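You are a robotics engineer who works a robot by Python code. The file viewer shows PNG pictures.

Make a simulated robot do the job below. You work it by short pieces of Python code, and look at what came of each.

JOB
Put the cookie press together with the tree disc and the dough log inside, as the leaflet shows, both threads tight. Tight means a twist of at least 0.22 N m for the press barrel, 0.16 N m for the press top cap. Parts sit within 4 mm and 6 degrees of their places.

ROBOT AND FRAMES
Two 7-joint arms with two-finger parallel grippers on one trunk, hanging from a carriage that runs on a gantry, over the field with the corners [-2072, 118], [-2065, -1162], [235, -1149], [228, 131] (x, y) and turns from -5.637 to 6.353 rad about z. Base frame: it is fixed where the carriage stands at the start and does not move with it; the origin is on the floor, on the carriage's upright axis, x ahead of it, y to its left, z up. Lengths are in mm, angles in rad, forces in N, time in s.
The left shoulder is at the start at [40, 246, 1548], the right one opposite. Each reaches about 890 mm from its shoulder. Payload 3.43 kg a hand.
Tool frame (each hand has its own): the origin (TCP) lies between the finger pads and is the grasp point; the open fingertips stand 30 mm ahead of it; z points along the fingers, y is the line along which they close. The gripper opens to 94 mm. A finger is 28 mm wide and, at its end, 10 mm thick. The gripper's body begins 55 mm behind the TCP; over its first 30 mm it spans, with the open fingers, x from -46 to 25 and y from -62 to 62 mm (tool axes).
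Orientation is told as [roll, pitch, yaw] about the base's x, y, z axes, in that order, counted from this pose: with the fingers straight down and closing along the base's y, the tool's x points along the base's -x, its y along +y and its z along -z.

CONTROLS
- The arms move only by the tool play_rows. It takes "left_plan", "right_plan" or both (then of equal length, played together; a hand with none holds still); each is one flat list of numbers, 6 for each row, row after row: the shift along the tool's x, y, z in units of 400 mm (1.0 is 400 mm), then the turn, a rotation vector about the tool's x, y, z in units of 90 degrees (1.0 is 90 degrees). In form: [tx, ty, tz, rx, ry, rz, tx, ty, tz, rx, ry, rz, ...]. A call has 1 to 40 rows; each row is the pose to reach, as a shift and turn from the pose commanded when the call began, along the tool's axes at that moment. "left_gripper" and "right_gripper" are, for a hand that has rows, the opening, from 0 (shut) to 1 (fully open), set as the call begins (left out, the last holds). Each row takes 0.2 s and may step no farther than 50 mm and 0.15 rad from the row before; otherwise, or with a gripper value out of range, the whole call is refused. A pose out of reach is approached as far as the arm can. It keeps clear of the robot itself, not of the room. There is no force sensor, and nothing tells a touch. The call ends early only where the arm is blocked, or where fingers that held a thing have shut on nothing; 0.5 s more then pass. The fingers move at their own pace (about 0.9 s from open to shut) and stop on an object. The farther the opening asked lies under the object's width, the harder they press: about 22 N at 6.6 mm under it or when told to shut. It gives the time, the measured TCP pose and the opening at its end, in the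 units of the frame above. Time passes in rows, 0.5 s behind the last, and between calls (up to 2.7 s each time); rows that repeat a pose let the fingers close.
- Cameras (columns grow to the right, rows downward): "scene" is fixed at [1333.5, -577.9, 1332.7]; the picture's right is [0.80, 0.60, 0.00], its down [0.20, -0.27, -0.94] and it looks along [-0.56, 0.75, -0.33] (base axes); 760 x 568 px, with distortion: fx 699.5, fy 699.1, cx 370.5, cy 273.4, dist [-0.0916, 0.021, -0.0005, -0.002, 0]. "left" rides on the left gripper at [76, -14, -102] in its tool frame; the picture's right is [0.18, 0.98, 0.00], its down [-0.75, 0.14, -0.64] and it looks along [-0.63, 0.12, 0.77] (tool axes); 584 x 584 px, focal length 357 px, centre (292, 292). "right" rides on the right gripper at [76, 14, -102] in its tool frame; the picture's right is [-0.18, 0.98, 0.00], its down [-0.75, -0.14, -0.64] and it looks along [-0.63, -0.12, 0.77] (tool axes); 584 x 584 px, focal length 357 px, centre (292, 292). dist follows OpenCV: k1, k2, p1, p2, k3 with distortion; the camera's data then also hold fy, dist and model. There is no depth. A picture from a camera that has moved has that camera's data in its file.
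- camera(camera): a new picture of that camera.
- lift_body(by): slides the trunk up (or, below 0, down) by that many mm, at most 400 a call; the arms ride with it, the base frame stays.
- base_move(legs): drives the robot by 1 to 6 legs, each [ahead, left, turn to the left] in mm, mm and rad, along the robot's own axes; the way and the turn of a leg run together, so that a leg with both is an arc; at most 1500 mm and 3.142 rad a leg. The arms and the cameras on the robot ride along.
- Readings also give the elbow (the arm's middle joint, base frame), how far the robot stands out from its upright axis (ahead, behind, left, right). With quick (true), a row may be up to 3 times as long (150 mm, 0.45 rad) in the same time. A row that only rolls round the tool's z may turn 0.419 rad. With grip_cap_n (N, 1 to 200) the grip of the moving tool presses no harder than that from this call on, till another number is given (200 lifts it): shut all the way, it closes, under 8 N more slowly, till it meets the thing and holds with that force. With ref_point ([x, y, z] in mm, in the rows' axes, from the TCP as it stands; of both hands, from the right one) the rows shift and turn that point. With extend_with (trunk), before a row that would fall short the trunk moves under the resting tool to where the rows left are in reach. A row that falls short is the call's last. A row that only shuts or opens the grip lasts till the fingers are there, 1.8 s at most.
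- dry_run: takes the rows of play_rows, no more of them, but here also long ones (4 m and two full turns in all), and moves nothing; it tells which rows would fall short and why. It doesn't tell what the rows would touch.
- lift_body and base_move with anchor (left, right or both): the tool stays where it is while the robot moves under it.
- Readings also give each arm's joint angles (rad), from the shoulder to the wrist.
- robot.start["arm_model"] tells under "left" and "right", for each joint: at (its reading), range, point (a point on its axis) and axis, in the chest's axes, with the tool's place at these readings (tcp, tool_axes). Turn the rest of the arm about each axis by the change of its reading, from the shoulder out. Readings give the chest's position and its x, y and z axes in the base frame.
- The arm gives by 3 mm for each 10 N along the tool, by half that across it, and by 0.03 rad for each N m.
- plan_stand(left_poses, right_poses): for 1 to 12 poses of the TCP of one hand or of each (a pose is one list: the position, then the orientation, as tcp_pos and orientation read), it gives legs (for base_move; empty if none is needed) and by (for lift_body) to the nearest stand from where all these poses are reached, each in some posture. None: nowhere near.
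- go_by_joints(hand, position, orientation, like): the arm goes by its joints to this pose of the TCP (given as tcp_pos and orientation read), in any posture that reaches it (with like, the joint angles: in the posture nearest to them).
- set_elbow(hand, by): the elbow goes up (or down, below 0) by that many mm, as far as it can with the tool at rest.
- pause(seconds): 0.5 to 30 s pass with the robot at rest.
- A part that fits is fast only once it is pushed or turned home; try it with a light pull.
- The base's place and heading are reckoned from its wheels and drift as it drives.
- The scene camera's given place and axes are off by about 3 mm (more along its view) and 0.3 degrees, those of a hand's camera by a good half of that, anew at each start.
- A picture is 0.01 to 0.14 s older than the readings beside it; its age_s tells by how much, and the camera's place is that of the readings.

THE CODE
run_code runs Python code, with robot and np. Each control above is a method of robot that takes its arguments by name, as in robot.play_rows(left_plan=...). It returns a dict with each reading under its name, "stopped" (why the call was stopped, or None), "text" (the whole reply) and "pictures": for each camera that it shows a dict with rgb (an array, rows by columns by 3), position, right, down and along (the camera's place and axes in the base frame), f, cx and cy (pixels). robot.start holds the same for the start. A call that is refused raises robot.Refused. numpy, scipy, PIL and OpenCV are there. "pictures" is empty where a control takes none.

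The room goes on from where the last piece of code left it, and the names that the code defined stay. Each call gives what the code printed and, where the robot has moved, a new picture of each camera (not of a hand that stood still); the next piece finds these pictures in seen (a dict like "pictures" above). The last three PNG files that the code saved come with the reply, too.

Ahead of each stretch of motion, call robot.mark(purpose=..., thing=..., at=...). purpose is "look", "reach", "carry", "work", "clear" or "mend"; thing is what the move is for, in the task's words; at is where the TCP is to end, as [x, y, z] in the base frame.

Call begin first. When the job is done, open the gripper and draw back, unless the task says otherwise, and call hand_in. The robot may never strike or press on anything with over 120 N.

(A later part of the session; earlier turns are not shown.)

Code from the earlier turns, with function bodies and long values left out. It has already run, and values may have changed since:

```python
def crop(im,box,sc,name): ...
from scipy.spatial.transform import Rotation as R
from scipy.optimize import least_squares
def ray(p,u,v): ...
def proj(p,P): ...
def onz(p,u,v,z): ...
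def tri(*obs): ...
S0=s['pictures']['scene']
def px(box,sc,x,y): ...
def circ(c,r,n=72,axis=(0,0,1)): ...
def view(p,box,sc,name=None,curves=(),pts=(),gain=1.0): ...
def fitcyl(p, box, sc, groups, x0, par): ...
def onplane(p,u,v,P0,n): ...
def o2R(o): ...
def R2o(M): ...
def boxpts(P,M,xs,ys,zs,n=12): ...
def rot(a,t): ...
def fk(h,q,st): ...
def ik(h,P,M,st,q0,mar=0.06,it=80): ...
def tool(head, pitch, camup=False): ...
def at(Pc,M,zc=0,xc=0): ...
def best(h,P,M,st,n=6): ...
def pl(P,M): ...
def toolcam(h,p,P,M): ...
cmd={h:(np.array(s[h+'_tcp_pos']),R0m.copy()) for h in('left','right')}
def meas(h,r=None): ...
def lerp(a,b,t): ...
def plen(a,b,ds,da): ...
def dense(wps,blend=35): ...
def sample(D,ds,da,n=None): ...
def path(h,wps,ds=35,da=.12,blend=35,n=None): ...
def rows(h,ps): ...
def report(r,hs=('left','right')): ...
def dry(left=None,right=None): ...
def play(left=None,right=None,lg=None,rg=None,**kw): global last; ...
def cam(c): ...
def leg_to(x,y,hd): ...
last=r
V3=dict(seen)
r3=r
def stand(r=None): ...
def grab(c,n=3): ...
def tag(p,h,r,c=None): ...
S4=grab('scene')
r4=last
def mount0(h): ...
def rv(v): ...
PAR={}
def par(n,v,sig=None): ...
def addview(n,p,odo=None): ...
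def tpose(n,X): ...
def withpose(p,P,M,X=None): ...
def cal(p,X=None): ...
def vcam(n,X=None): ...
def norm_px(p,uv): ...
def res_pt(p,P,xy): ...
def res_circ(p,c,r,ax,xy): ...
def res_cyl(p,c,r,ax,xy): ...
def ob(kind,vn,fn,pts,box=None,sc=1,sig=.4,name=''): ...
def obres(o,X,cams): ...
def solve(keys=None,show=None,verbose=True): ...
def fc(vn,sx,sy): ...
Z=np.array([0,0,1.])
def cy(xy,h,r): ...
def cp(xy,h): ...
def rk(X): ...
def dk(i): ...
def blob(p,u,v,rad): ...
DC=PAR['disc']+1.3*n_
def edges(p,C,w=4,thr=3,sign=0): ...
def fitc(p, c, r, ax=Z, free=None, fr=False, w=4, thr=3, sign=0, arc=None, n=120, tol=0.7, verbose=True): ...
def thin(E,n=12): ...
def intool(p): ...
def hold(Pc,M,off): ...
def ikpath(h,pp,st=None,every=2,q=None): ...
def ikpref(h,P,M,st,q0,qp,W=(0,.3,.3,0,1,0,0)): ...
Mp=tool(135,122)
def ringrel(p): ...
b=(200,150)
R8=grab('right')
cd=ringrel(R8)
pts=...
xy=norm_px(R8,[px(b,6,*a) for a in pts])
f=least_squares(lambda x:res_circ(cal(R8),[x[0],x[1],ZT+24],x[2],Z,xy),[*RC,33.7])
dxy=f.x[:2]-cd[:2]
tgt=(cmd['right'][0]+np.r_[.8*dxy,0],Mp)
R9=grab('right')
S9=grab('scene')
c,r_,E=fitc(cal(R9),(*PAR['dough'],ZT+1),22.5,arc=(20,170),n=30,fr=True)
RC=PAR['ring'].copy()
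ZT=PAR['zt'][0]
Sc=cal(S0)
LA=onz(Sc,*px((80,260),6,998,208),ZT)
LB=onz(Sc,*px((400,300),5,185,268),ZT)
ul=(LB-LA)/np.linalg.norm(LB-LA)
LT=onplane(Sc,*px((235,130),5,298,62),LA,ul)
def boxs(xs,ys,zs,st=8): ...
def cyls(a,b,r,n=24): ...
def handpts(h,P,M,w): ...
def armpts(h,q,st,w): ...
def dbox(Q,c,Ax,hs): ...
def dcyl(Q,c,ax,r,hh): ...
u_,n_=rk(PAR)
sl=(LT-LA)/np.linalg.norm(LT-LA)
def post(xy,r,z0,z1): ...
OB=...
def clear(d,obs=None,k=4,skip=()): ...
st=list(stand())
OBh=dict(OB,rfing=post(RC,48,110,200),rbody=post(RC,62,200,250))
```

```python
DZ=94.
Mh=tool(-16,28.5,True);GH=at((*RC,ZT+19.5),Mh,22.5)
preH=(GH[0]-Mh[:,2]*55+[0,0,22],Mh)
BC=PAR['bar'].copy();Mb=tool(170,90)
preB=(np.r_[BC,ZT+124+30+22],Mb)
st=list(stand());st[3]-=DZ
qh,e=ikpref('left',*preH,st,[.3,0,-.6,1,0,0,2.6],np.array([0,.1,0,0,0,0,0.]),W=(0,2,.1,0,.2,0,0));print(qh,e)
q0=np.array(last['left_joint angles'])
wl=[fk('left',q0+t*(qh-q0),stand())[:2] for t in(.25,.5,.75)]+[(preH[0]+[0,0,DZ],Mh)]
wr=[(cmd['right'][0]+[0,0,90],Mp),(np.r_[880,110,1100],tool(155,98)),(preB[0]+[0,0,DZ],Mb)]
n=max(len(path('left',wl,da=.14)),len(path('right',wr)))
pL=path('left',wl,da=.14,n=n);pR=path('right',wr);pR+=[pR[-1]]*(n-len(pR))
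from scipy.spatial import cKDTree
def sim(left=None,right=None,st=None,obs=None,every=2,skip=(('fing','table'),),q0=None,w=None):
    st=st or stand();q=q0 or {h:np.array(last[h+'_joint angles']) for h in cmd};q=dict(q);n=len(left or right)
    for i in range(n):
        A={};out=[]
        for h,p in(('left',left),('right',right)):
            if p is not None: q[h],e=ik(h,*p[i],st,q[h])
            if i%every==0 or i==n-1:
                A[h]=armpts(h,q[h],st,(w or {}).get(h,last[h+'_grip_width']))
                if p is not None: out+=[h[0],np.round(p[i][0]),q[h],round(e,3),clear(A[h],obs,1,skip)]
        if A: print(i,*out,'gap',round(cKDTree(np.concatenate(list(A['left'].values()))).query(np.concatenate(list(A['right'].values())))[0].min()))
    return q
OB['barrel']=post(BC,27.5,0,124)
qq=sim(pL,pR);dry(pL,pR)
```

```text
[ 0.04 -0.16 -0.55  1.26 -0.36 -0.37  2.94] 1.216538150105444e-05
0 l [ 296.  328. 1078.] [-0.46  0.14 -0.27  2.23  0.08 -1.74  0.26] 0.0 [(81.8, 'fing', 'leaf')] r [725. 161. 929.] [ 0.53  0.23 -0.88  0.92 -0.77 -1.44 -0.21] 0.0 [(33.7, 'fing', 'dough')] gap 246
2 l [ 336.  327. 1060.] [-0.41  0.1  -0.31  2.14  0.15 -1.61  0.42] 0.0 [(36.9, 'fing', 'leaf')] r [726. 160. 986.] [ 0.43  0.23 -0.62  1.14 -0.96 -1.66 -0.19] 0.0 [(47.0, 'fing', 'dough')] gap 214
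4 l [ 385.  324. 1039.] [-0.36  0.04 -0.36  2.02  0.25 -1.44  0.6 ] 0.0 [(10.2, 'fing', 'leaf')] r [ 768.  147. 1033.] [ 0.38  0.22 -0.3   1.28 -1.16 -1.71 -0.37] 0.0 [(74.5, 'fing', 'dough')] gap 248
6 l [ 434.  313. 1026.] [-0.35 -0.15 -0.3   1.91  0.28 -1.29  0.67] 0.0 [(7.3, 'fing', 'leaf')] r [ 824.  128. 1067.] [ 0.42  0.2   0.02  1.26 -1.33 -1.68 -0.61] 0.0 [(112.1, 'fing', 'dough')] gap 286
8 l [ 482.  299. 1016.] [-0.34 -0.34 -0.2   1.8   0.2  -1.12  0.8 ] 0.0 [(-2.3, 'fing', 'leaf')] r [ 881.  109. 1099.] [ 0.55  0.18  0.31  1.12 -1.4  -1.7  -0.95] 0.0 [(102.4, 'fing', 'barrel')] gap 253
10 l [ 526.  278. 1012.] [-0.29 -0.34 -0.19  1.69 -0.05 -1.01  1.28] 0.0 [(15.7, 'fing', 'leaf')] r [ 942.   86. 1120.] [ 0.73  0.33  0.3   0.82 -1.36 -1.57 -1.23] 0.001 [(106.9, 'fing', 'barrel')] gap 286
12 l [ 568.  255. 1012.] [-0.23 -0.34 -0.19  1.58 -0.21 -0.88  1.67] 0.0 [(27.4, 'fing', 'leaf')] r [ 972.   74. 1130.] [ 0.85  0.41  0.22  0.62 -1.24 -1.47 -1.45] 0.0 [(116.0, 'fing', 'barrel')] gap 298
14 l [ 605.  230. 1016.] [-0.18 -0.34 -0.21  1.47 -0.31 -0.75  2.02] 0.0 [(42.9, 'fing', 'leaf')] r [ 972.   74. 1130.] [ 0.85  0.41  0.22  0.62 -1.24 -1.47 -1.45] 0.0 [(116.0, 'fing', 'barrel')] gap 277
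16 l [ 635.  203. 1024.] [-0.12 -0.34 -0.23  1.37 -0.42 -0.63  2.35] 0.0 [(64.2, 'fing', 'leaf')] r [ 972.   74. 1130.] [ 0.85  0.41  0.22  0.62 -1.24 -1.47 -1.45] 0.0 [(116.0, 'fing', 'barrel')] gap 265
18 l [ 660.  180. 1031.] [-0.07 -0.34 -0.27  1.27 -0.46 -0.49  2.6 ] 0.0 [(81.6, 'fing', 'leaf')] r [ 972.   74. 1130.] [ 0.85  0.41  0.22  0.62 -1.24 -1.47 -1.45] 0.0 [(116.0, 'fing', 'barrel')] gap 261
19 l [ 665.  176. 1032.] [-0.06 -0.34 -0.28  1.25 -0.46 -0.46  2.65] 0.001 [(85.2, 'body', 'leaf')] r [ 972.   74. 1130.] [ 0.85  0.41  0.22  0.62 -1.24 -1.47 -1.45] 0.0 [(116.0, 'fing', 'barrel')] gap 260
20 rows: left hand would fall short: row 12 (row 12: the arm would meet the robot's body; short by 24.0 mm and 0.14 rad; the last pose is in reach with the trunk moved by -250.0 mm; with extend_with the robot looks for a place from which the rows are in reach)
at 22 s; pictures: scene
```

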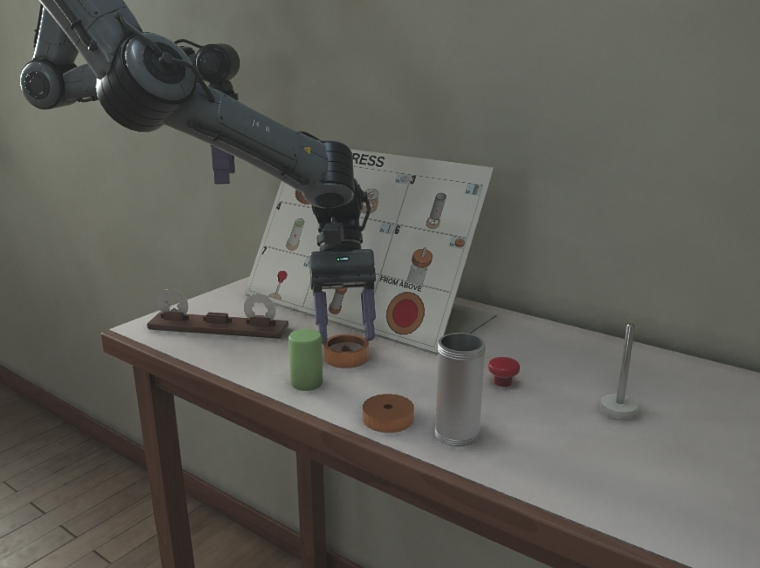

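```python
def armcur(h,r):
    q,e=ik(h,*meas(h,r),stand(r),r[h+'_joint angles'],mar=0);return list(armpts(h,q,stand(r),r[h+'_grip_width']).values())
view(cal(V3['scene']),(150,40,380,240),6,'a.png',[c[::2] for c in armcur('right',r3)[1:5]],gain=2)
view(cal(S9),(270,110,400,290),7,'b.png',[c[::2] for c in armcur('right',last)[1:5]],gain=2)
view(cal(S4),(110,30,270,195),8,'c.png',[c[::2] for c in armcur('left',r4)[1:5]],gain=2)
for zt_ in(1420,1460):
  st[3]=zt_
  for hd_ in(-8,-12,-15,-18):
    for q3 in(-1.1,-1.4):
      G=at((*RC,ZT+19),tool(hd_,30.5,True),23)
      q,e=ikpref('left',*G,st,[.6,0,q3,.8,0,0,-2.6],np.array([0,0,q3,0,0,0,0.]),W=(0,0,1,0,0,0,0))
      print(zt_,hd_,q,fk('left',q,st)[2][3],clear(armpts('left',q,st,78),OBh,4,[('fing','table')]))
```

```text
1420 -8 [ 0.34 -0.1  -1.1   1.05  0.04 -0.29 -2.82] [ 217.57  264.44 1109.67] [(5.8, 'cam', 'rfing'), (10.1, 'j6', 'flower'), (11.6, 'body', 'flower'), (19.8, 'cam', 'rbody')]
1420 -8 [ 0.51 -0.04 -1.4   1.05  0.13 -0.32 -2.5 ] [ 238.59  305.2  1127.87] [(3.5, 'j6', 'flower'), (5.8, 'cam', 'rfing'), (11.6, 'body', 'flower'), (19.8, 'cam', 'rbody')]
1420 -12 [ 0.37 -0.08 -1.1   1.05 -0.04 -0.26 -2.81] [ 220.61  275.79 1112.66] [(5.8, 'cam', 'rfing'), (10.8, 'j6', 'flower'), (16.8, 'body', 'flower'), (19.8, 'cam', 'rbody')]
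1420 -12 [ 0.53 -0.02 -1.4   1.05  0.06 -0.27 -2.5 ] [ 240.96  314.66 1131.92] [(5.8, 'cam', 'rfing'), (9.2, 'j6', 'flower'), (16.8, 'body', 'flower'), (19.8, 'cam', 'rbody')]
1420 -15 [ 0.4  -0.07 -1.1   1.04 -0.1  -0.24 -2.8 ] [ 223.87  283.56 1115.54] [(5.8, 'cam', 'rfing'), (14.8, 'j6', 'flower'), (16.6, 'j5', 'leaf'), (19.8, 'cam', 'rbody')]
1420 -15 [ 0.56 -0.01 -1.4   1.04  0.01 -0.23 -2.49] [ 243.41  320.94 1135.31] [(5.9, 'cam', 'rfing'), (15.1, 'j6', 'flower'), (16.5, 'j5', 'leaf'), (19.9, 'cam', 'rbody')]
1420 -18 [ 0.42 -0.06 -1.1   1.02 -0.16 -0.21 -2.79] [ 227.98  290.65 1118.93] [(5.8, 'cam', 'rfing'), (7.0, 'j5', 'leaf'), (19.8, 'cam', 'rbody'), (21.3, 'j6', 'flower')]
1420 -18 [ 0.58 -0.01 -1.4   1.03 -0.04 -0.19 -2.49] [ 246.61  326.3  1139.01] [(5.9, 'cam', 'rfing'), (8.9, 'j5', 'leaf'), (19.9, 'cam', 'rbody'), (20.5, 'j6', 'flower')]
1460 -8 [ 0.36 -0.16 -1.1   0.84  0.06 -0.15 -2.83] [ 235.11  249.29 1156.22] [(5.9, 'cam', 'rfing'), (10.3, 'j6', 'flower'), (11.6, 'body', 'flower'), (19.9, 'cam', 'rbody')]
1460 -8 [ 0.49 -0.12 -1.4   0.84  0.15 -0.18 -2.51] [ 250.68  278.78 1168.43] [(3.5, 'j6', 'flower'), (5.9, 'cam', 'rfing'), (11.6, 'body', 'flower'), (19.9, 'cam', 'rbody')]
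1460 -12 [ 0.39 -0.15 -1.1   0.83 -0.02 -0.12 -2.83] [ 238.08  259.52 1158.72] [(6.0, 'cam', 'rfing'), (11.0, 'j6', 'flower'), (16.7, 'body', 'flower'), (20.0, 'cam', 'rbody')]
1460 -12 [ 0.51 -0.11 -1.4   0.83  0.08 -0.13 -2.52] [ 253.12  287.65 1171.63] [(5.9, 'cam', 'rfing'), (9.2, 'j6', 'flower'), (16.8, 'body', 'flower'), (19.9, 'cam', 'rbody')]
1460 -15 [ 0.41 -0.14 -1.1   0.82 -0.08 -0.1  -2.83] [ 241.64  266.35 1161.44] [(5.8, 'cam', 'rfing'), (15.0, 'j6', 'flower'), (19.8, 'cam', 'rbody'), (20.2, 'body', 'flower')]
1460 -15 [ 0.53 -0.1  -1.4   0.82  0.03 -0.09 -2.52] [ 255.89  293.26 1174.57] [(5.8, 'cam', 'rfing'), (15.5, 'j6', 'flower'), (19.8, 'cam', 'rbody'), (20.2, 'body', 'flower')]
1460 -18 [ 0.43 -0.14 -1.1   0.8  -0.14 -0.07 -2.84] [ 246.15  272.53 1164.8 ] [(5.8, 'cam', 'rfing'), (16.0, 'j5', 'leaf'), (19.8, 'cam', 'rbody'), (21.2, 'j6', 'flower')]
1460 -18 [ 0.55 -0.1  -1.4   0.81 -0.02 -0.05 -2.53] [ 259.15  298.27 1177.82] [(6.0, 'cam', 'rfing'), (19.0, 'j5', 'leaf'), (19.7, 'cam', 'rbody'), (20.4, 'j6', 'flower')]
at 22 s; pictures: a.png, b.png, c.png
```

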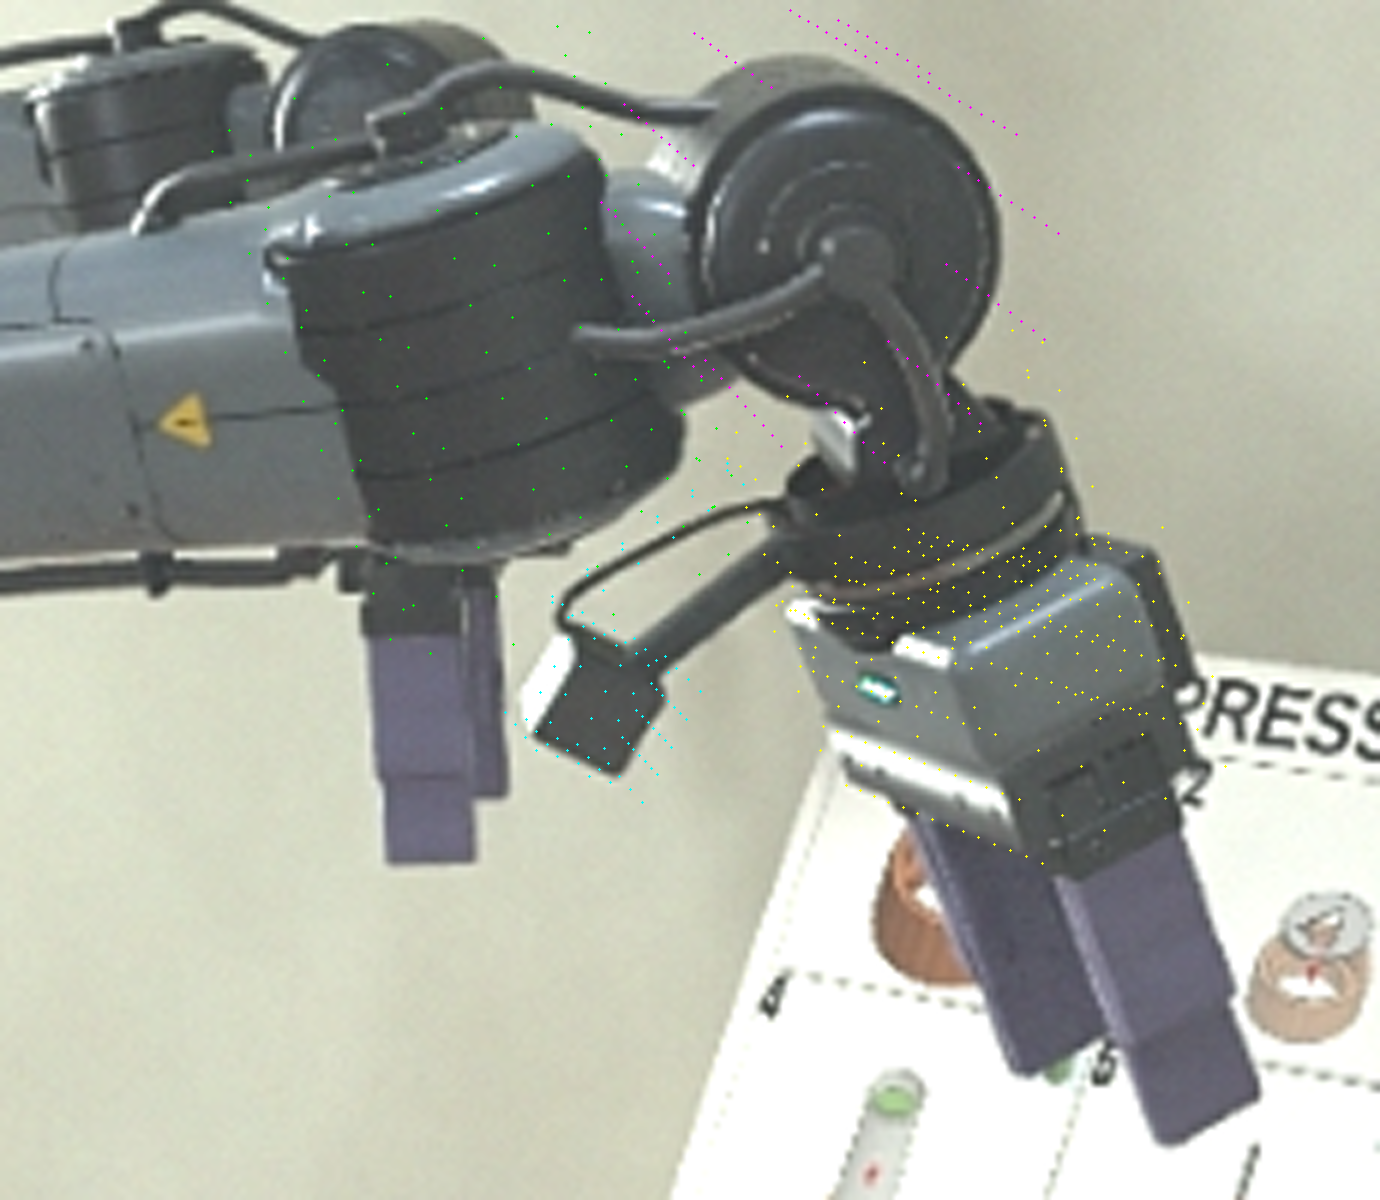

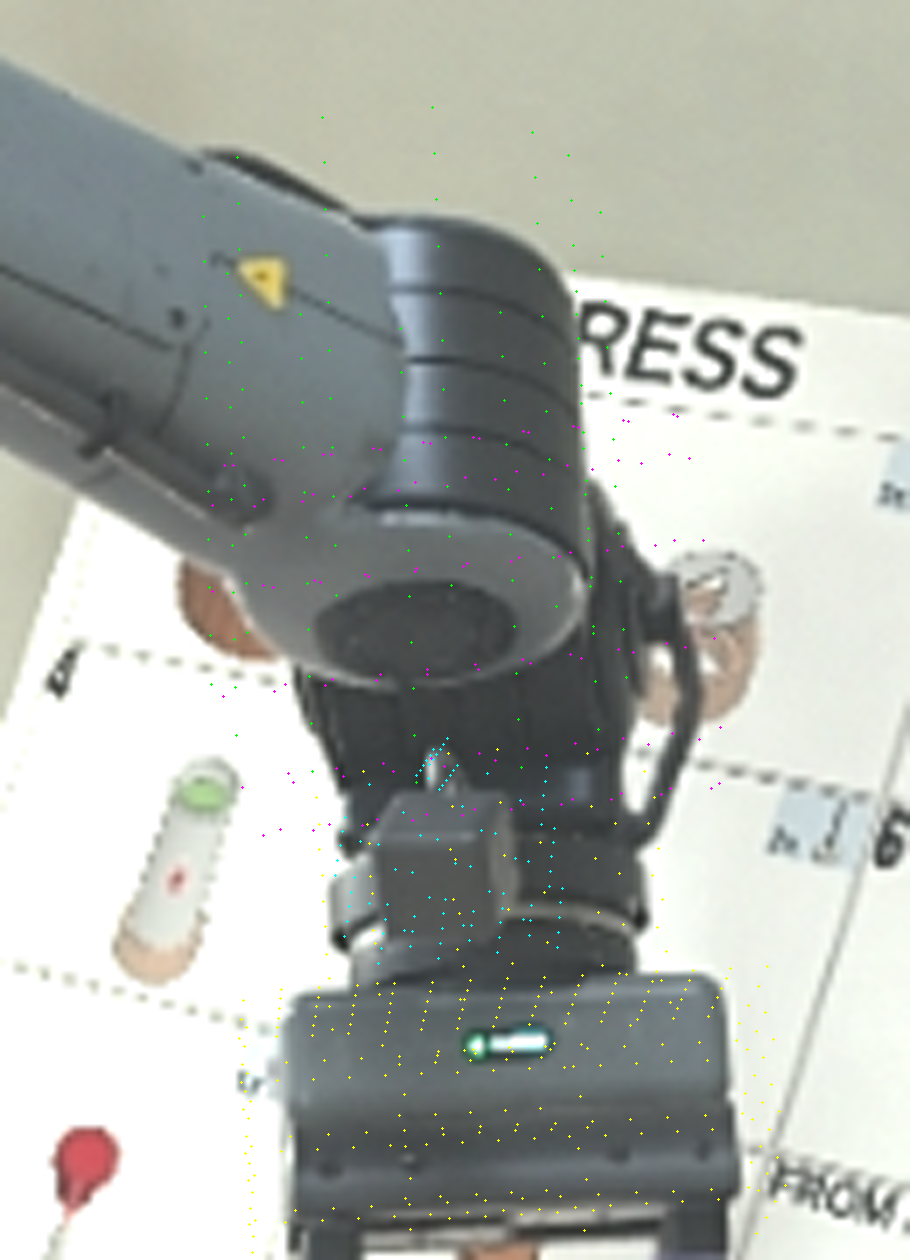

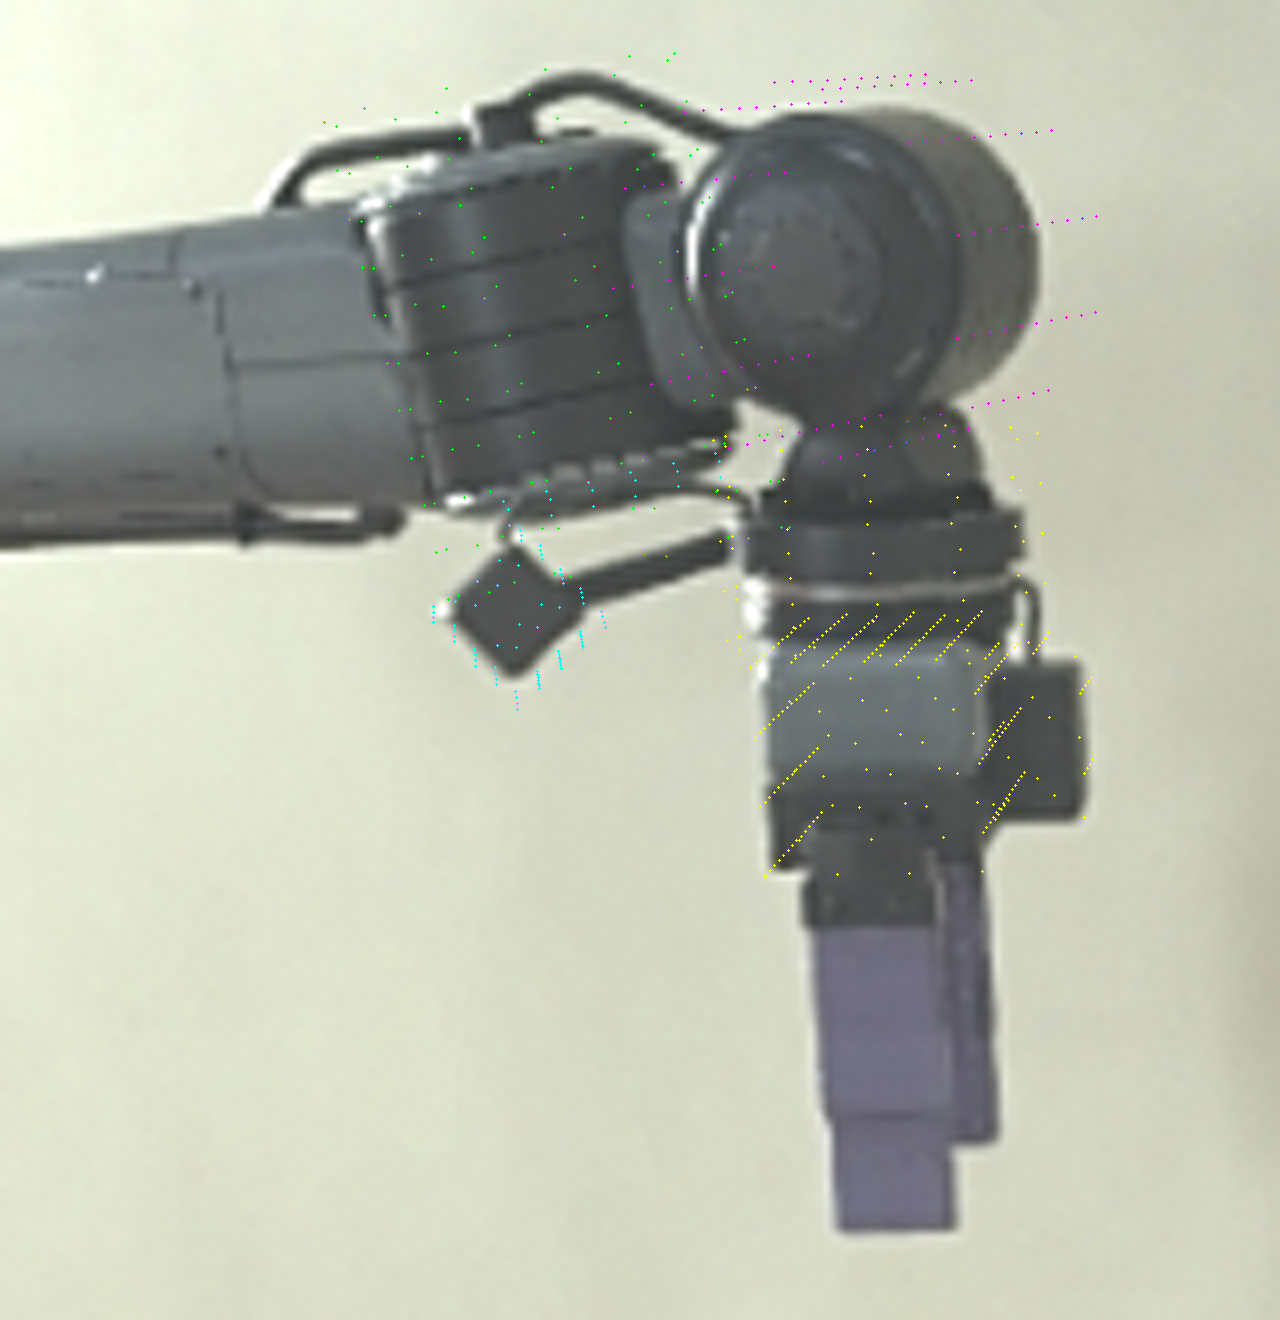

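```python
def handpts(h,P,M,w):
    c,C=mount0(h);d={}
    d['fing']=np.concatenate([boxs((-14,14),sorted((sg*w/2,sg*(w/2+t))),zs,5) for sg in(-1,1) for t,zs in((10,(3,30)),(15,(-55,3)))])
    d['body']=np.r_[boxs((-25,25),(-51,51),(-103,-55)),boxs((-46,-25),(-20,20),(-100,-62)),cyls((0,0,-103),(0,0,-150),35)]
    d['cam']=np.r_[boxs((-13,13),(-13,13),(-25,0),6)@C.T+c,cyls((85,c[1],-135),(35,c[1],-145),3,6)]
    return {k:v@M.T+P for k,v in d.items()}
def armpts(h,q,st,w):
    P,M,Ps,As=fk(h,q,st);d=handpts(h,P,M,w)
    d['j6']=cyls(Ps[5]-40*As[5],Ps[5]+40*As[5],37);d['j5']=cyls(Ps[4]-46*As[4],Ps[4]+46*As[4],40)
    d['fore']=cyls(Ps[3],Ps[4],48);d['elb']=cyls(Ps[3]-55*As[3],Ps[3]+55*As[3],56);return d
Mh=tool(-16,28,True);GH=at((*RC,ZT+19.5),Mh,22.5)
preH=(GH[0]-Mh[:,2]*55+[0,0,22],Mh)
st=list(stand());st[3]-=DZ
qh,e=ikpref('left',*preH,st,[.5,0,-1.4,1,0,0,-2.6],np.array([0,0,-1.4,0,0,0,0.]),W=(0,0,1,0,0,0,0));print(qh,e)
Pa=cmd['left'][0];Pb=preH[0]+[0,0,DZ]
cands={}
for nm,ex in dict(lin=[1,1,1,1,1,1,1],early=[.5,.5,.5,1,1,2,1],roll=[.7,.7,.7,1,1,1,.5]).items():
    wl=[]
    for t,off in zip((.25,.5,.75),([-10,-45,25],[-10,-40,35],[0,-20,20])):
        P,M,_,_=fk('left',q0+t**np.array(ex)*(qh-q0),stand());wl.append((Pa+t*(Pb-Pa)+off,M));print(nm,P,M[:,2])
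    wl.append((Pb,Mh));cands[nm]=wl
    pL=path('left',wl,da=.14);pR=path('right',wr);pR+=[pR[-1]]*(len(pL)-len(pR))
    sim(pL,None,every=3,q0=dict(left=q0,right=qq['right']));dry(pL,pR)
```

```text
[ 0.5   0.16 -1.4   1.28  0.04 -0.24 -2.53] 3.1141368091940764e-06
lin [ 442.75  298.3  1064.21] [ 0.34  0.08 -0.94]
lin [ 562.81  242.89 1064.13] [ 0.62  0.06 -0.78]
lin [ 634.55  190.43 1056.65] [ 0.8  -0.06 -0.6 ]
0 l [ 292.  325. 1082.] [-0.47  0.16 -0.28  2.25  0.05 -1.74  0.23] 0.001 [(92.3, 'fing', 'leaf')] gap 454
3 l [ 322.  295. 1087.] [-0.45  0.27 -0.43  2.27 -0.07 -1.61  0.19] 0.0 [(91.5, 'fing', 'leaf')] gap 414
6 l [ 357.  261. 1092.] [-0.34  0.4  -0.61  2.27 -0.21 -1.48  0.16] 0.0 [(51.0, 'fing', 'leaf')] gap 387
9 l [ 393.  238. 1094.] [-0.02  0.58 -0.96  2.22 -0.27 -1.35  0.2 ] 0.001 [(50.2, 'elb', 'wall')] gap 369
12 l [ 431.  225. 1093.] [ 0.47  0.64 -1.49  2.16 -0.12 -1.24  0.12] 0.0 [(-46.4, 'elb', 'wall')] gap 346
15 l [ 469.  212. 1091.] [ 0.78  0.56 -1.84  2.08  0.06 -1.12 -0.13] 0.0 [(-71.9, 'elb', 'wall')] gap 325
18 l [ 510.  205. 1080.] [ 0.98  0.41 -2.09  1.95  0.25 -1.02 -0.42] 0.0 [(-62.4, 'elb', 'wall')] gap 303
21 l [ 551.  197. 1069.] [ 1.11  0.26 -2.25  1.8   0.34 -0.89 -0.66] 0.0 [(-50.0, 'elb', 'wall')] gap 285
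24 l [ 590.  190. 1058.] [ 1.19  0.1  -2.4   1.64  0.42 -0.78 -0.89] 0.0 [(-32.7, 'elb', 'wall')] gap 278
27 l [ 627.  183. 1045.] [ 1.2  -0.03 -2.51  1.45  0.48 -0.66 -1.15] 0.0 [(-6.2, 'elb', 'wall')] gap 279
30 l [ 661.  177. 1033.] [ 1.16 -0.08 -2.51  1.27  0.48 -0.49 -1.46] 0.001 [(13.5, 'elb', 'wall')] gap 272
31 l [ 665.  176. 1032.] [ 1.15 -0.09 -2.51  1.24  0.48 -0.47 -1.5 ] 0.0 [(16.3, 'elb', 'wall')] gap 269
32 rows: left hand would fall short: row 25 (row 25: the arm would meet the robot's body; short by 8.0 mm and 3.508 rad; the last pose is in reach with the trunk moved by -250.0 mm; with extend_with the robot looks for a place from which the rows are in reach)
early [ 479.84  239.16 1115.84] [ 0.25  0.08 -0.97]
early [ 551.75  211.74 1077.84] [ 0.41  0.13 -0.9 ]
early [ 618.95  195.62 1041.24] [ 0.66  0.05 -0.75]
0 l [ 291.  326. 1082.] [-0.47  0.16 -0.28  2.25  0.05 -1.75  0.22] 0.0 [(92.7, 'fing', 'leaf')] gap 455
3 l [ 316.  301. 1086.] [-0.43  0.24 -0.4   2.26 -0.08 -1.69  0.13] 0.0 [(93.2, 'body', 'leaf')] gap 416
6 l [ 343.  274. 1090.] [-0.37  0.3  -0.52  2.25 -0.22 -1.62  0.  ] 0.0 [(54.3, 'fing', 'leaf')] gap 386
9 l [ 372.  247. 1094.] [-0.29  0.33 -0.63  2.23 -0.37 -1.55 -0.16] 0.0 [(53.9, 'fing', 'leaf')] gap 365
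12 l [ 411.  232. 1093.] [-0.08  0.37 -0.81  2.15 -0.51 -1.52 -0.24] 0.0 [(76.3, 'fing', 'leaf')] gap 342
15 l [ 452.  217. 1092.] [ 0.15  0.38 -1.    2.05 -0.64 -1.45 -0.34] 0.0 [(62.8, 'elb', 'wall')] gap 306
18 l [ 496.  207. 1084.] [ 0.53  0.4  -1.38  1.94 -0.59 -1.29 -0.4 ] 0.0 [(-15.1, 'elb', 'wall')] gap 279
21 l [ 542.  199. 1072.] [ 0.89  0.31 -1.8   1.82 -0.35 -1.09 -0.6 ] 0.0 [(-42.4, 'elb', 'wall')] gap 268
24 l [ 585.  191. 1059.] [ 1.11  0.17 -2.12  1.69 -0.05 -0.91 -0.88] 0.0 [(-27.2, 'elb', 'wall')] gap 269
27 l [ 625.  183. 1046.] [ 1.21 -0.01 -2.41  1.5   0.29 -0.74 -1.15] 0.0 [(-8.8, 'elb', 'wall')] gap 274
30 l [ 660.  177. 1033.] [ 1.16 -0.09 -2.51  1.28  0.47 -0.51 -1.46] 0.0 [(13.7, 'elb', 'wall')] gap 271
31 l [ 665.  176. 1032.] [ 1.15 -0.09 -2.51  1.24  0.48 -0.47 -1.5 ] 0.0 [(16.4, 'elb', 'wall')] gap 269
32 rows: left hand would fall short: row 24 (row 24: the arm would meet the robot's body; short by 9.0 mm and 3.403 rad; the last pose is in reach with the trunk moved by -250.0 mm; with extend_with the robot looks for a place from which the rows are in reach)
roll [ 493.76  267.25 1102.43] [ 0.43  0.07 -0.9 ]
roll [ 591.96  211.26 1094.59] [ 0.67  0.03 -0.74]
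roll [ 643.62  175.59 1068.27] [ 0.81 -0.09 -0.58]
0 l [ 290.  327. 1082.] [-0.47  0.16 -0.28  2.25  0.05 -1.75  0.22] 0.0 [(92.9, 'fing', 'leaf')] gap 456
3 l [ 307.  310. 1085.] [-0.45  0.27 -0.39  2.27 -0.07 -1.65  0.14] 0.0 [(96.0, 'body', 'leaf')] gap 426
6 l [ 326.  291. 1087.] [-0.39  0.41 -0.52  2.28 -0.22 -1.55  0.07] 0.0 [(66.8, 'fing', 'leaf')] gap 409
9 l [ 345.  272. 1090.] [-0.27  0.54 -0.67  2.28 -0.36 -1.43 -0.  ] 0.0 [(47.7, 'fing', 'leaf')] gap 408
12 l [ 364.  254. 1093.] [-0.06  0.66 -0.89  2.28 -0.45 -1.31 -0.08] 0.0 [(37.4, 'elb', 'wall')] gap 398
15 l [ 397.  237. 1094.] [ 0.38  0.74 -1.42  2.23 -0.14 -1.21 -0.36] 0.0 [(-48.7, 'elb', 'wall')] gap 375
18 l [ 439.  222. 1092.] [ 0.71  0.65 -1.83  2.15  0.18 -1.12 -0.73] 0.0 [(-76.2, 'elb', 'wall')] gap 339
21 l [ 488.  208. 1086.] [ 0.88  0.51 -2.01  2.02  0.3  -0.99 -1.02] 0.0 [(-72.2, 'elb', 'wall')] gap 308
24 l [ 546.  198. 1071.] [ 0.99  0.35 -2.13  1.82  0.36 -0.82 -1.27] 0.0 [(-50.5, 'elb', 'wall')] gap 288
27 l [ 605.  187. 1053.] [ 1.05  0.18 -2.24  1.57  0.4  -0.63 -1.48] 0.0 [(-26.5, 'elb', 'wall')] gap 282
30 l [ 658.  177. 1034.] [ 1.07  0.01 -2.34  1.29  0.43 -0.44 -1.64] 0.0 [(5.8, 'elb', 'wall')] gap 272
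31 l [ 665.  176. 1032.] [ 1.07 -0.01 -2.35  1.25  0.44 -0.42 -1.66] 0.0 [(11.0, 'elb', 'wall')] gap 269
32 rows: left hand would fall short: row 25, 26, 27, 28, 29, 30, 31, 32 (row 25: the arm would meet the robot's body; short by 9.0 mm and 2.845 rad; the last pose is in reach with the trunk moved by -250.0 mm; with extend_with the robot looks for a place from which the rows are in reach)
at 22 s; pictures: scene
```

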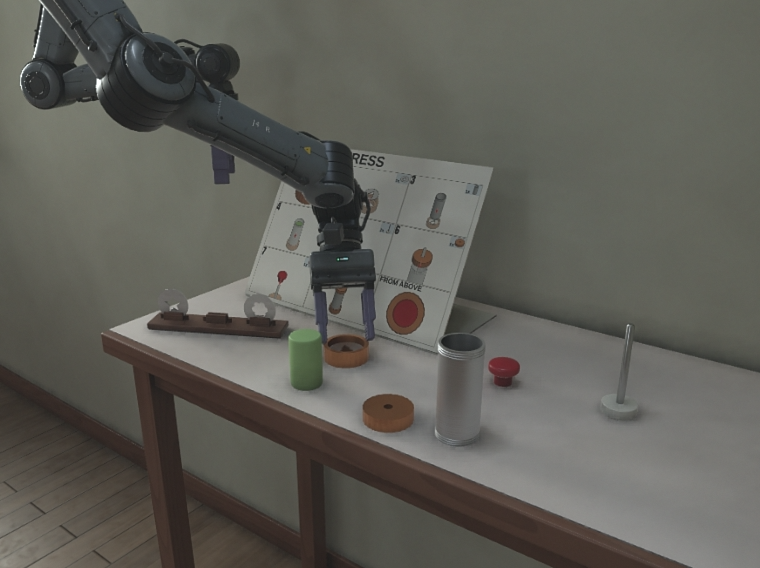

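```python
def mkL(gam,hd0,pg,offs=(0,-30,25)):
    W=[]
    for t in np.linspace(0,1,13)[1:]:
        hd_=hd0+(-16-hd0)*t;pit=90-62*t**pg
        yaw=42+(164-42)*t**gam
        W.append((Pa+t*(Pb-Pa)+4*t*(1-t)*np.array(offs),tool(hd_,pit)@rot([0,0,1],-np.radians(yaw-hd_))))
    return W
res=[]
for gam in(.6,1,1.6):
  for hd0 in(-50,-35,-16,5):
    for pg in(.7,1,1.5):
        q=q0.copy();Q=[]
        for P,M in sample(dense([cmd['left']]+mkL(gam,hd0,pg)),35,.13):
            q,e=ik('left',P,M,stand(),q);Q.append(np.r_[q,e,fk('left',q,stand())[2][3][1]])
        Q=np.array(Q);print(gam,hd0,pg,len(Q),q,'minq2',round(Q[:,1].min(),2),'elbow y',round(Q[:,8].max()),round(Q[:,7].max(),3))
```

```text
0.6 -50 0.7 20 [-0.06 -0.34 -0.27  1.25 -0.47 -0.45  2.64] minq2 -0.34 elbow y 168 0.554
0.6 -50 1 21 [-0.06 -0.34 -0.27  1.25 -0.47 -0.45  2.64] minq2 -0.34 elbow y 173 0.544
0.6 -50 1.5 21 [-0.06 -0.34 -0.27  1.25 -0.47 -0.45  2.64] minq2 -0.34 elbow y 202 0.001
0.6 -35 0.7 21 [-0.06 -0.34 -0.27  1.25 -0.47 -0.45  2.64] minq2 -0.34 elbow y 169 0.571
0.6 -35 1 21 [-0.06 -0.34 -0.27  1.25 -0.47 -0.45  2.64] minq2 -0.34 elbow y 172 0.003
0.6 -35 1.5 21 [-0.06 -0.34 -0.27  1.25 -0.47 -0.45  2.64] minq2 -0.34 elbow y 205 0.001
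0.6 -16 0.7 21 [-0.06 -0.34 -0.27  1.25 -0.47 -0.45  2.64] minq2 -0.34 elbow y 169 0.001
0.6 -16 1 21 [-0.06 -0.34 -0.27  1.25 -0.47 -0.45  2.64] minq2 -0.34 elbow y 174 0.001
0.6 -16 1.5 22 [-0.06 -0.34 -0.27  1.25 -0.47 -0.45  2.64] minq2 -0.34 elbow y 212 0.001
0.6 5 0.7 22 [-0.06 -0.34 -0.27  1.25 -0.47 -0.45  2.64] minq2 -0.34 elbow y 170 0.0
0.6 5 1 22 [-0.06 -0.34 -0.27  1.25 -0.47 -0.45  2.64] minq2 -0.34 elbow y 194 0.0
0.6 5 1.5 22 [-0.06 -0.34 -0.27  1.25 -0.47 -0.45  2.64] minq2 -0.34 elbow y 229 0.001
1 -50 0.7 20 [-0.06 -0.34 -0.27  1.25 -0.47 -0.45  2.64] minq2 -0.34 elbow y 163 0.62
1 -50 1 20 [-0.06 -0.34 -0.27  1.25 -0.47 -0.45  2.64] minq2 -0.34 elbow y 170 0.606
1 -50 1.5 21 [-0.06 -0.34 -0.27  1.25 -0.47 -0.45  2.64] minq2 -0.34 elbow y 190 0.001
1 -35 0.7 21 [-0.06 -0.34 -0.27  1.25 -0.47 -0.45  2.64] minq2 -0.34 elbow y 163 0.561
1 -35 1 20 [-0.06 -0.34 -0.27  1.25 -0.47 -0.45  2.64] minq2 -0.34 elbow y 170 0.005
1 -35 1.5 21 [-0.06 -0.34 -0.27  1.25 -0.47 -0.45  2.64] minq2 -0.34 elbow y 193 0.001
1 -16 0.7 21 [-0.06 -0.34 -0.27  1.25 -0.47 -0.45  2.64] minq2 -0.34 elbow y 165 0.006
1 -16 1 21 [-0.06 -0.34 -0.27  1.25 -0.47 -0.45  2.64] minq2 -0.34 elbow y 171 0.001
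1 -16 1.5 21 [-0.06 -0.34 -0.27  1.25 -0.47 -0.45  2.65] minq2 -0.34 elbow y 201 0.001
1 5 0.7 22 [-0.06 -0.34 -0.27  1.25 -0.47 -0.45  2.64] minq2 -0.34 elbow y 168 0.001
1 5 1 21 [-0.06 -0.34 -0.27  1.25 -0.47 -0.45  2.65] minq2 -0.34 elbow y 186 0.001
1 5 1.5 21 [-0.06 -0.34 -0.27  1.25 -0.47 -0.45  2.64] minq2 -0.34 elbow y 220 0.0
1.6 -50 0.7 21 [-0.06 -0.34 -0.27  1.25 -0.47 -0.45  2.64] minq2 -0.34 elbow y 159 0.624
1.6 -50 1 21 [-0.06 -0.34 -0.27  1.25 -0.47 -0.45  2.64] minq2 -0.34 elbow y 167 0.604
1.6 -50 1.5 22 [-0.06 -0.34 -0.27  1.25 -0.47 -0.45  2.64] minq2 -0.34 elbow y 184 0.001
1.6 -35 0.7 21 [-0.06 -0.34 -0.27  1.25 -0.47 -0.45  2.64] minq2 -0.34 elbow y 159 0.575
1.6 -35 1 21 [-0.06 -0.34 -0.27  1.25 -0.47 -0.45  2.64] minq2 -0.34 elbow y 168 0.001
1.6 -35 1.5 22 [-0.06 -0.34 -0.27  1.25 -0.47 -0.45  2.64] minq2 -0.34 elbow y 186 0.001
1.6 -16 0.7 22 [-0.06 -0.34 -0.27  1.25 -0.47 -0.45  2.64] minq2 -0.34 elbow y 162 0.001
1.6 -16 1 22 [-0.06 -0.34 -0.27  1.25 -0.47 -0.45  2.64] minq2 -0.34 elbow y 170 0.001
1.6 -16 1.5 22 [-0.06 -0.34 -0.27  1.25 -0.47 -0.45  2.65] minq2 -0.34 elbow y 194 0.001
1.6 5 0.7 22 [-0.06 -0.34 -0.27  1.25 -0.47 -0.45  2.64] minq2 -0.34 elbow y 166 0.0
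1.6 5 1 22 [-0.06 -0.34 -0.27  1.25 -0.47 -0.45  2.65] minq2 -0.34 elbow y 181 0.001
1.6 5 1.5 22 [-0.06 -0.34 -0.27  1.25 -0.47 -0.45  2.65] minq2 -0.34 elbow y 213 0.001
at 22 s; pictures: none, as the robot has not moved
```

```python
def mkL(gam,hd0,pg,offs=(0,-30,25)):
    W=[]
    for t in np.linspace(0,1,13)[1:]:
        hd_=hd0+(-16-hd0)*t;pit=90-62*t**pg
        yaw=42+(-196-42)*t**gam
        W.append((Pa+t*(Pb-Pa)+4*t*(1-t)*np.array(offs),tool(hd_,pit)@rot([0,0,1],-np.radians(yaw-hd_))))
    return W
for gam in(.5,.75,1):
  for hd0 in(-45,-30,-16):
    for pg in(1,1.5):
        q=q0.copy();Q=[]
        for P,M in sample(dense([cmd['left']]+mkL(gam,hd0,pg)),35,.14):
            q,e=ik('left',P,M,stand(),q);Q.append(np.r_[q,e,fk('left',q,stand())[2][3][1]])
        Q=np.array(Q);print(gam,hd0,pg,len(Q),q,'minq2',round(Q[:,1].min(),2),'elbow y',round(Q[:,8].max()),round(Q[:,7].max(),3))
```

```text
0.5 -45 1 34 [ 0.23  0.05 -0.95  1.27 -0.18 -0.27 -2.94] minq2 -0.34 elbow y 282 0.093
0.5 -45 1.5 34 [ 0.23  0.05 -0.95  1.27 -0.18 -0.27 -2.94] minq2 -0.26 elbow y 282 0.001
0.5 -30 1 34 [ 0.23  0.05 -0.95  1.27 -0.18 -0.27 -2.94] minq2 -0.3 elbow y 282 0.001
0.5 -30 1.5 34 [ 0.3   0.09 -1.07  1.28 -0.12 -0.25 -2.83] minq2 -0.17 elbow y 306 0.001
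0.5 -16 1 33 [ 0.31  0.09 -1.09  1.28 -0.11 -0.25 -2.81] minq2 -0.16 elbow y 308 0.001
0.5 -16 1.5 34 [ 0.39  0.13 -1.22  1.28 -0.04 -0.24 -2.68] minq2 -0.1 elbow y 336 0.001
0.75 -45 1 34 [ 0.23  0.05 -0.95  1.27 -0.18 -0.27 -2.94] minq2 -0.34 elbow y 282 0.164
0.75 -45 1.5 34 [ 0.28  0.07 -1.02  1.28 -0.14 -0.26 -2.87] minq2 -0.25 elbow y 296 0.001
0.75 -30 1 34 [ 0.25  0.06 -0.98  1.28 -0.16 -0.26 -2.91] minq2 -0.29 elbow y 287 0.001
0.75 -30 1.5 34 [ 0.37  0.12 -1.18  1.28 -0.07 -0.25 -2.73] minq2 -0.16 elbow y 323 0.001
0.75 -16 1 33 [ 0.38  0.12 -1.2   1.28 -0.06 -0.24 -2.71] minq2 -0.14 elbow y 326 0.001
0.75 -16 1.5 33 [ 0.46  0.15 -1.34  1.28  0.01 -0.24 -2.58] minq2 -0.07 elbow y 351 0.001
1 -45 1 34 [ 0.36  0.12 -1.16  1.28 -0.08 -0.25 -2.74] minq2 -0.34 elbow y 320 0.015
1 -45 1.5 34 [ 0.32  0.1  -1.11  1.28 -0.1  -0.25 -2.79] minq2 -0.24 elbow y 311 0.001
1 -30 1 33 [ 0.3   0.09 -1.06  1.28 -0.12 -0.25 -2.84] minq2 -0.29 elbow y 302 0.001
1 -30 1.5 33 [ 0.42  0.14 -1.27  1.28 -0.03 -0.24 -2.65] minq2 -0.15 elbow y 336 0.001
1 -16 1 33 [ 0.43  0.14 -1.28  1.28 -0.02 -0.24 -2.63] minq2 -0.13 elbow y 338 0.001
1 -16 1.5 33 [ 0.52  0.16 -1.43  1.28  0.05 -0.24 -2.51] minq2 -0.06 elbow y 361 0.001
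at 22 s; pictures: none, as the robot has not moved
```

```python
for a in((.8,-16,1.5),(.6,-12,1.5),(.6,-5,1.2)):
    print(a)
    pL=path('left',mkL(*a),da=.14);pR=path('right',wr);pR+=[pR[-1]]*(len(pL)-len(pR))
    dry(pL,pR)
    qq=sim(pL,pR,every=4 if a[0]==.8 else 40)
st=list(stand());st[3]-=DZ
sim(sample(dense([preH,GH]),20,.1),None,st=st,q0=qq,every=1,w=dict(left=80))
```

```text
(0.8, -16, 1.5)
33 rows: left hand would fall short: row 6, 7, 8, 25 (row 6: the arm would meet the robot's body; short by 14.0 mm and 0.175 rad; the last pose is in reach with the trunk moved by -250.0 mm; with extend_with the robot looks for a place from which the rows are in reach)
0 l [ 290.  327. 1082.] [-0.46  0.15 -0.27  2.25  0.05 -1.76  0.2 ] 0.0 [(92.7, 'body', 'leaf')] r [725. 161. 929.] [ 0.53  0.23 -0.88  0.92 -0.77 -1.44 -0.21] 0.0 [(33.7, 'fing', 'dough')] gap 264
4 l [ 319.  307. 1085.] [-0.43  0.1  -0.3   2.22 -0.1  -1.76 -0.15] 0.0 [(81.6, 'body', 'leaf')] r [ 768.  147. 1033.] [ 0.38  0.22 -0.3   1.28 -1.16 -1.71 -0.37] 0.0 [(74.5, 'fing', 'dough')] gap 301
8 l [ 361.  281. 1088.] [-0.38  0.03 -0.34  2.17 -0.26 -1.73 -0.53] 0.0 [(29.5, 'fing', 'leaf')] r [ 881.  109. 1099.] [ 0.55  0.18  0.31  1.12 -1.4  -1.7  -0.95] 0.0 [(102.4, 'fing', 'barrel')] gap 318
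12 l [ 408.  254. 1087.] [-0.34 -0.04 -0.36  2.1  -0.44 -1.65 -0.91] 0.0 [(51.6, 'fing', 'leaf')] r [ 972.   74. 1130.] [ 0.85  0.41  0.22  0.62 -1.24 -1.47 -1.45] 0.0 [(116.0, 'fing', 'barrel')] gap 351
16 l [ 458.  230. 1084.] [-0.26 -0.06 -0.4   2.   -0.63 -1.5  -1.21] 0.0 [(71.2, 'cam', 'leaf')] r [ 972.   74. 1130.] [ 0.85  0.41  0.22  0.62 -1.24 -1.47 -1.45] 0.0 [(116.0, 'fing', 'barrel')] gap 325
20 l [ 511.  209. 1076.] [-0.07  0.08 -0.58  1.87 -0.72 -1.23 -1.4 ] 0.0 [(77.9, 'cam', 'leaf')] r [ 972.   74. 1130.] [ 0.85  0.41  0.22  0.62 -1.24 -1.47 -1.45] 0.0 [(116.0, 'fing', 'barrel')] gap 297
24 l [ 566.  193. 1064.] [ 0.19  0.24 -0.93  1.73 -0.46 -0.88 -1.76] 0.0 [(81.5, 'fing', 'leaf')] r [ 972.   74. 1130.] [ 0.85  0.41  0.22  0.62 -1.24 -1.47 -1.45] 0.0 [(116.0, 'fing', 'barrel')] gap 277
28 l [ 622.  181. 1047.] [ 0.38  0.23 -1.2   1.52 -0.17 -0.53 -2.24] 0.0 [(49.2, 'elb', 'wall')] r [ 972.   74. 1130.] [ 0.85  0.41  0.22  0.62 -1.24 -1.47 -1.45] 0.0 [(116.0, 'fing', 'barrel')] gap 274
32 l [ 665.  176. 1032.] [ 0.47  0.15 -1.36  1.28  0.02 -0.24 -2.57] 0.001 [(51.0, 'elb', 'wall')] r [ 972.   74. 1130.] [ 0.85  0.41  0.22  0.62 -1.24 -1.47 -1.45] 0.0 [(116.0, 'fing', 'barrel')] gap 269
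(0.6, -12, 1.5)
34 rows: left hand would fall short: row 6, 7, 8, 9, 10, 11, 12, 13, 25, 26, 27, 28, 29, 30, 31, 32, 33, 34 (row 6: the arm would meet the robot's body; short by 6.0 mm and 0.14 rad; the last pose is in reach with the trunk moved by -250.0 mm; with extend_with the robot looks for a place from which the rows are in reach)
0 l [ 289.  328. 1082.] [-0.47  0.15 -0.26  2.25  0.06 -1.76  0.2 ] 0.0 [(93.1, 'body', 'leaf')] r [725. 161. 929.] [ 0.53  0.23 -0.88  0.92 -0.77 -1.44 -0.21] 0.0 [(33.7, 'fing', 'dough')] gap 265
33 l [ 665.  176. 1032.] [ 0.45  0.15 -1.32  1.28  0.   -0.24 -2.6 ] 0.0 [(56.4, 'elb', 'wall')] r [ 972.   74. 1130.] [ 0.85  0.41  0.22  0.62 -1.24 -1.47 -1.45] 0.0 [(116.0, 'fing', 'barrel')] gap 269
(0.6, -5, 1.2)
33 rows: left hand would fall short: row 25, 26, 27, 28, 29, 30, 31, 32, 33 (row 25: the arm would meet the robot's body; short by 8.0 mm and 2.688 rad; the last pose is in reach with the trunk moved by -250.0 mm; with extend_with the robot looks for a place from which the rows are in reach)
0 l [ 289.  328. 1082.] [-0.47  0.15 -0.26  2.25  0.05 -1.76  0.2 ] 0.0 [(93.1, 'fing', 'leaf')] r [725. 161. 929.] [ 0.53  0.23 -0.88  0.92 -0.77 -1.44 -0.21] 0.0 [(33.7, 'fing', 'dough')] gap 265
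32 l [ 665.  176. 1032.] [ 0.49  0.15 -1.37  1.28  0.03 -0.24 -2.55] 0.0 [(48.7, 'elb', 'wall')] r [ 972.   74. 1130.] [ 0.85  0.41  0.22  0.62 -1.24 -1.47 -1.45] 0.0 [(116.0, 'fing', 'barrel')] gap 269
0 l [669. 175. 934.] [ 0.49  0.14 -1.38  1.25  0.03 -0.23 -2.55] 0.0 [(21.9, 'body', 'flower')] gap 269
1 l [676. 172. 926.] [ 0.49  0.1  -1.38  1.18  0.03 -0.2  -2.55] 0.0 [(20.1, 'body', 'flower')] gap 269
2 l [688. 169. 914.] [ 0.5   0.04 -1.38  1.08  0.03 -0.15 -2.55] 0.0 [(17.6, 'body', 'flower')] gap 265
3 l [700. 166. 902.] [ 0.51 -0.02 -1.38  0.96  0.04 -0.1  -2.55] 0.0 [(16.7, 'body', 'flower')] gap 259
4 l [707. 163. 894.] [ 0.52 -0.07 -1.38  0.87  0.04 -0.06 -2.55] 0.0 [(20.4, 'body', 'flower')] gap 255
5 l [711. 162. 890.] [ 0.52 -0.09 -1.38  0.83  0.04 -0.04 -2.55] 0.001 [(18.8, 'body', 'table')] gap 253
at 22 s; pictures: scene
```

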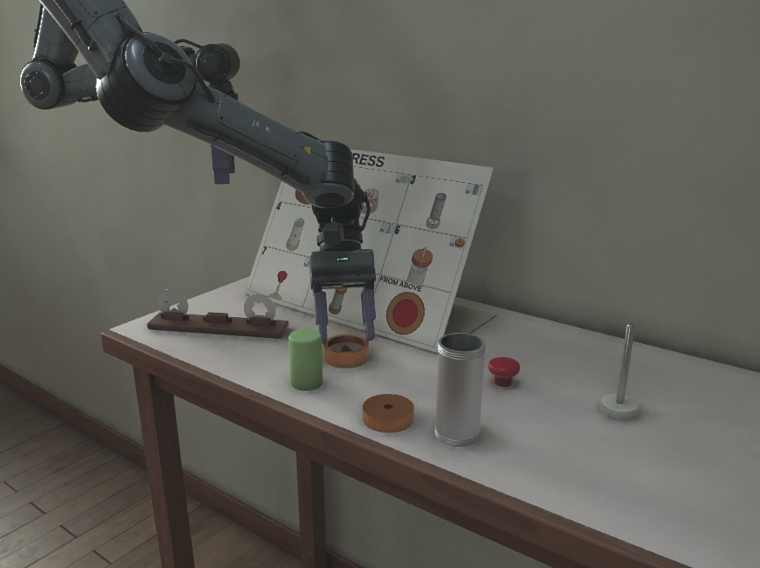

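```python
def rows(h,ps):
    P0,M0=cmd[h];o=[];pv=np.zeros(3)
    for P,M in ps:
        v=R.from_matrix(M0.T@M).as_rotvec();t=np.linalg.norm(v)
        if t>1e-9: v=min([v*(t+k*2*np.pi)/t for k in(-2,-1,0,1)],key=lambda a:np.linalg.norm(a-pv))
        pv=v;o+=list(M0.T@(P-P0)/400)+list(v/(np.pi/2))
    return [float(x) for x in o]
pL=path('left',mkL(.6,-8,1.15,(-10,-35,30)),da=.14);pR=path('right',wr,ds=22,da=.08);pR+=[pR[-1]]*(len(pL)-len(pR))
dry(pL,pR);qq=sim(pL,pR,every=3)
```

```text
33 rows: every row is in reach
0 l [ 289.  328. 1082.] [-0.47  0.15 -0.26  2.25  0.05 -1.76  0.2 ] 0.0 [(93.3, 'fing', 'leaf')] r [725. 161. 925.] [ 0.54  0.23 -0.9   0.9  -0.75 -1.42 -0.21] 0.0 [(33.7, 'fing', 'dough')] gap 265
3 l [ 300.  318. 1084.] [-0.47  0.11 -0.26  2.25 -0.05 -1.74 -0.09] 0.0 [(90.3, 'body', 'leaf')] r [726. 160. 984.] [ 0.44  0.23 -0.63  1.13 -0.95 -1.66 -0.19] 0.0 [(45.8, 'fing', 'dough')] gap 263
6 l [ 313.  308. 1086.] [-0.47  0.06 -0.24  2.25 -0.17 -1.73 -0.43] 0.0 [(79.9, 'fing', 'leaf')] r [ 765.  148. 1031.] [ 0.37  0.23 -0.31  1.28 -1.14 -1.72 -0.36] 0.0 [(73.1, 'fing', 'dough')] gap 307
9 l [ 335.  291. 1089.] [-0.47  0.02 -0.25  2.24 -0.29 -1.69 -0.73] 0.0 [(41.6, 'fing', 'leaf')] r [ 820.  130. 1064.] [ 0.41  0.2  -0.01  1.27 -1.31 -1.68 -0.6 ] 0.0 [(108.0, 'fing', 'dough')] gap 346
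12 l [ 363.  272. 1091.] [-0.45 -0.02 -0.27  2.21 -0.42 -1.63 -1.01] 0.0 [(38.6, 'fing', 'leaf')] r [ 874.  112. 1095.] [ 0.53  0.18  0.29  1.14 -1.4  -1.7  -0.9 ] 0.0 [(103.2, 'fing', 'barrel')] gap 317
15 l [ 397.  251. 1092.] [-0.42 -0.04 -0.31  2.17 -0.56 -1.54 -1.25] 0.0 [(76.2, 'fing', 'leaf')] r [ 933.   90. 1117.] [ 0.7   0.3   0.32  0.87 -1.37 -1.6  -1.19] 0.0 [(104.7, 'fing', 'barrel')] gap 329
18 l [ 436.  231. 1090.] [-0.33  0.02 -0.39  2.09 -0.69 -1.41 -1.41] 0.0 [(79.7, 'cam', 'leaf')] r [ 972.   74. 1130.] [ 0.85  0.41  0.23  0.62 -1.23 -1.48 -1.46] 0.0 [(116.0, 'fing', 'barrel')] gap 340
21 l [ 480.  212. 1085.] [-0.12  0.2  -0.62  1.99 -0.65 -1.19 -1.52] 0.0 [(80.5, 'fing', 'leaf')] r [ 972.   74. 1130.] [ 0.85  0.41  0.23  0.62 -1.23 -1.48 -1.46] 0.0 [(116.0, 'fing', 'barrel')] gap 309
24 l [ 530.  196. 1075.] [ 0.1   0.31 -0.91  1.87 -0.41 -0.94 -1.81] 0.0 [(83.4, 'fing', 'leaf')] r [ 972.   74. 1130.] [ 0.85  0.41  0.23  0.62 -1.23 -1.48 -1.46] 0.0 [(116.0, 'fing', 'barrel')] gap 285
27 l [ 584.  184. 1060.] [ 0.27  0.29 -1.12  1.68 -0.21 -0.68 -2.17] 0.0 [(55.6, 'elb', 'wall')] r [ 972.   74. 1130.] [ 0.85  0.41  0.23  0.62 -1.23 -1.48 -1.46] 0.0 [(116.0, 'fing', 'barrel')] gap 274
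30 l [ 644.  177. 1040.] [ 0.41  0.2  -1.27  1.4  -0.05 -0.36 -2.5 ] 0.0 [(51.6, 'elb', 'wall')] r [ 972.   74. 1130.] [ 0.85  0.41  0.23  0.62 -1.23 -1.48 -1.46] 0.0 [(116.0, 'fing', 'barrel')] gap 275
32 l [ 665.  176. 1032.] [ 0.45  0.15 -1.32  1.28  0.   -0.24 -2.6 ] 0.0 [(56.4, 'elb', 'wall')] r [ 972.   74. 1130.] [ 0.85  0.41  0.23  0.62 -1.23 -1.48 -1.46] 0.0 [(116.0, 'fing', 'barrel')] gap 268
at 22 s; pictures: scene
```

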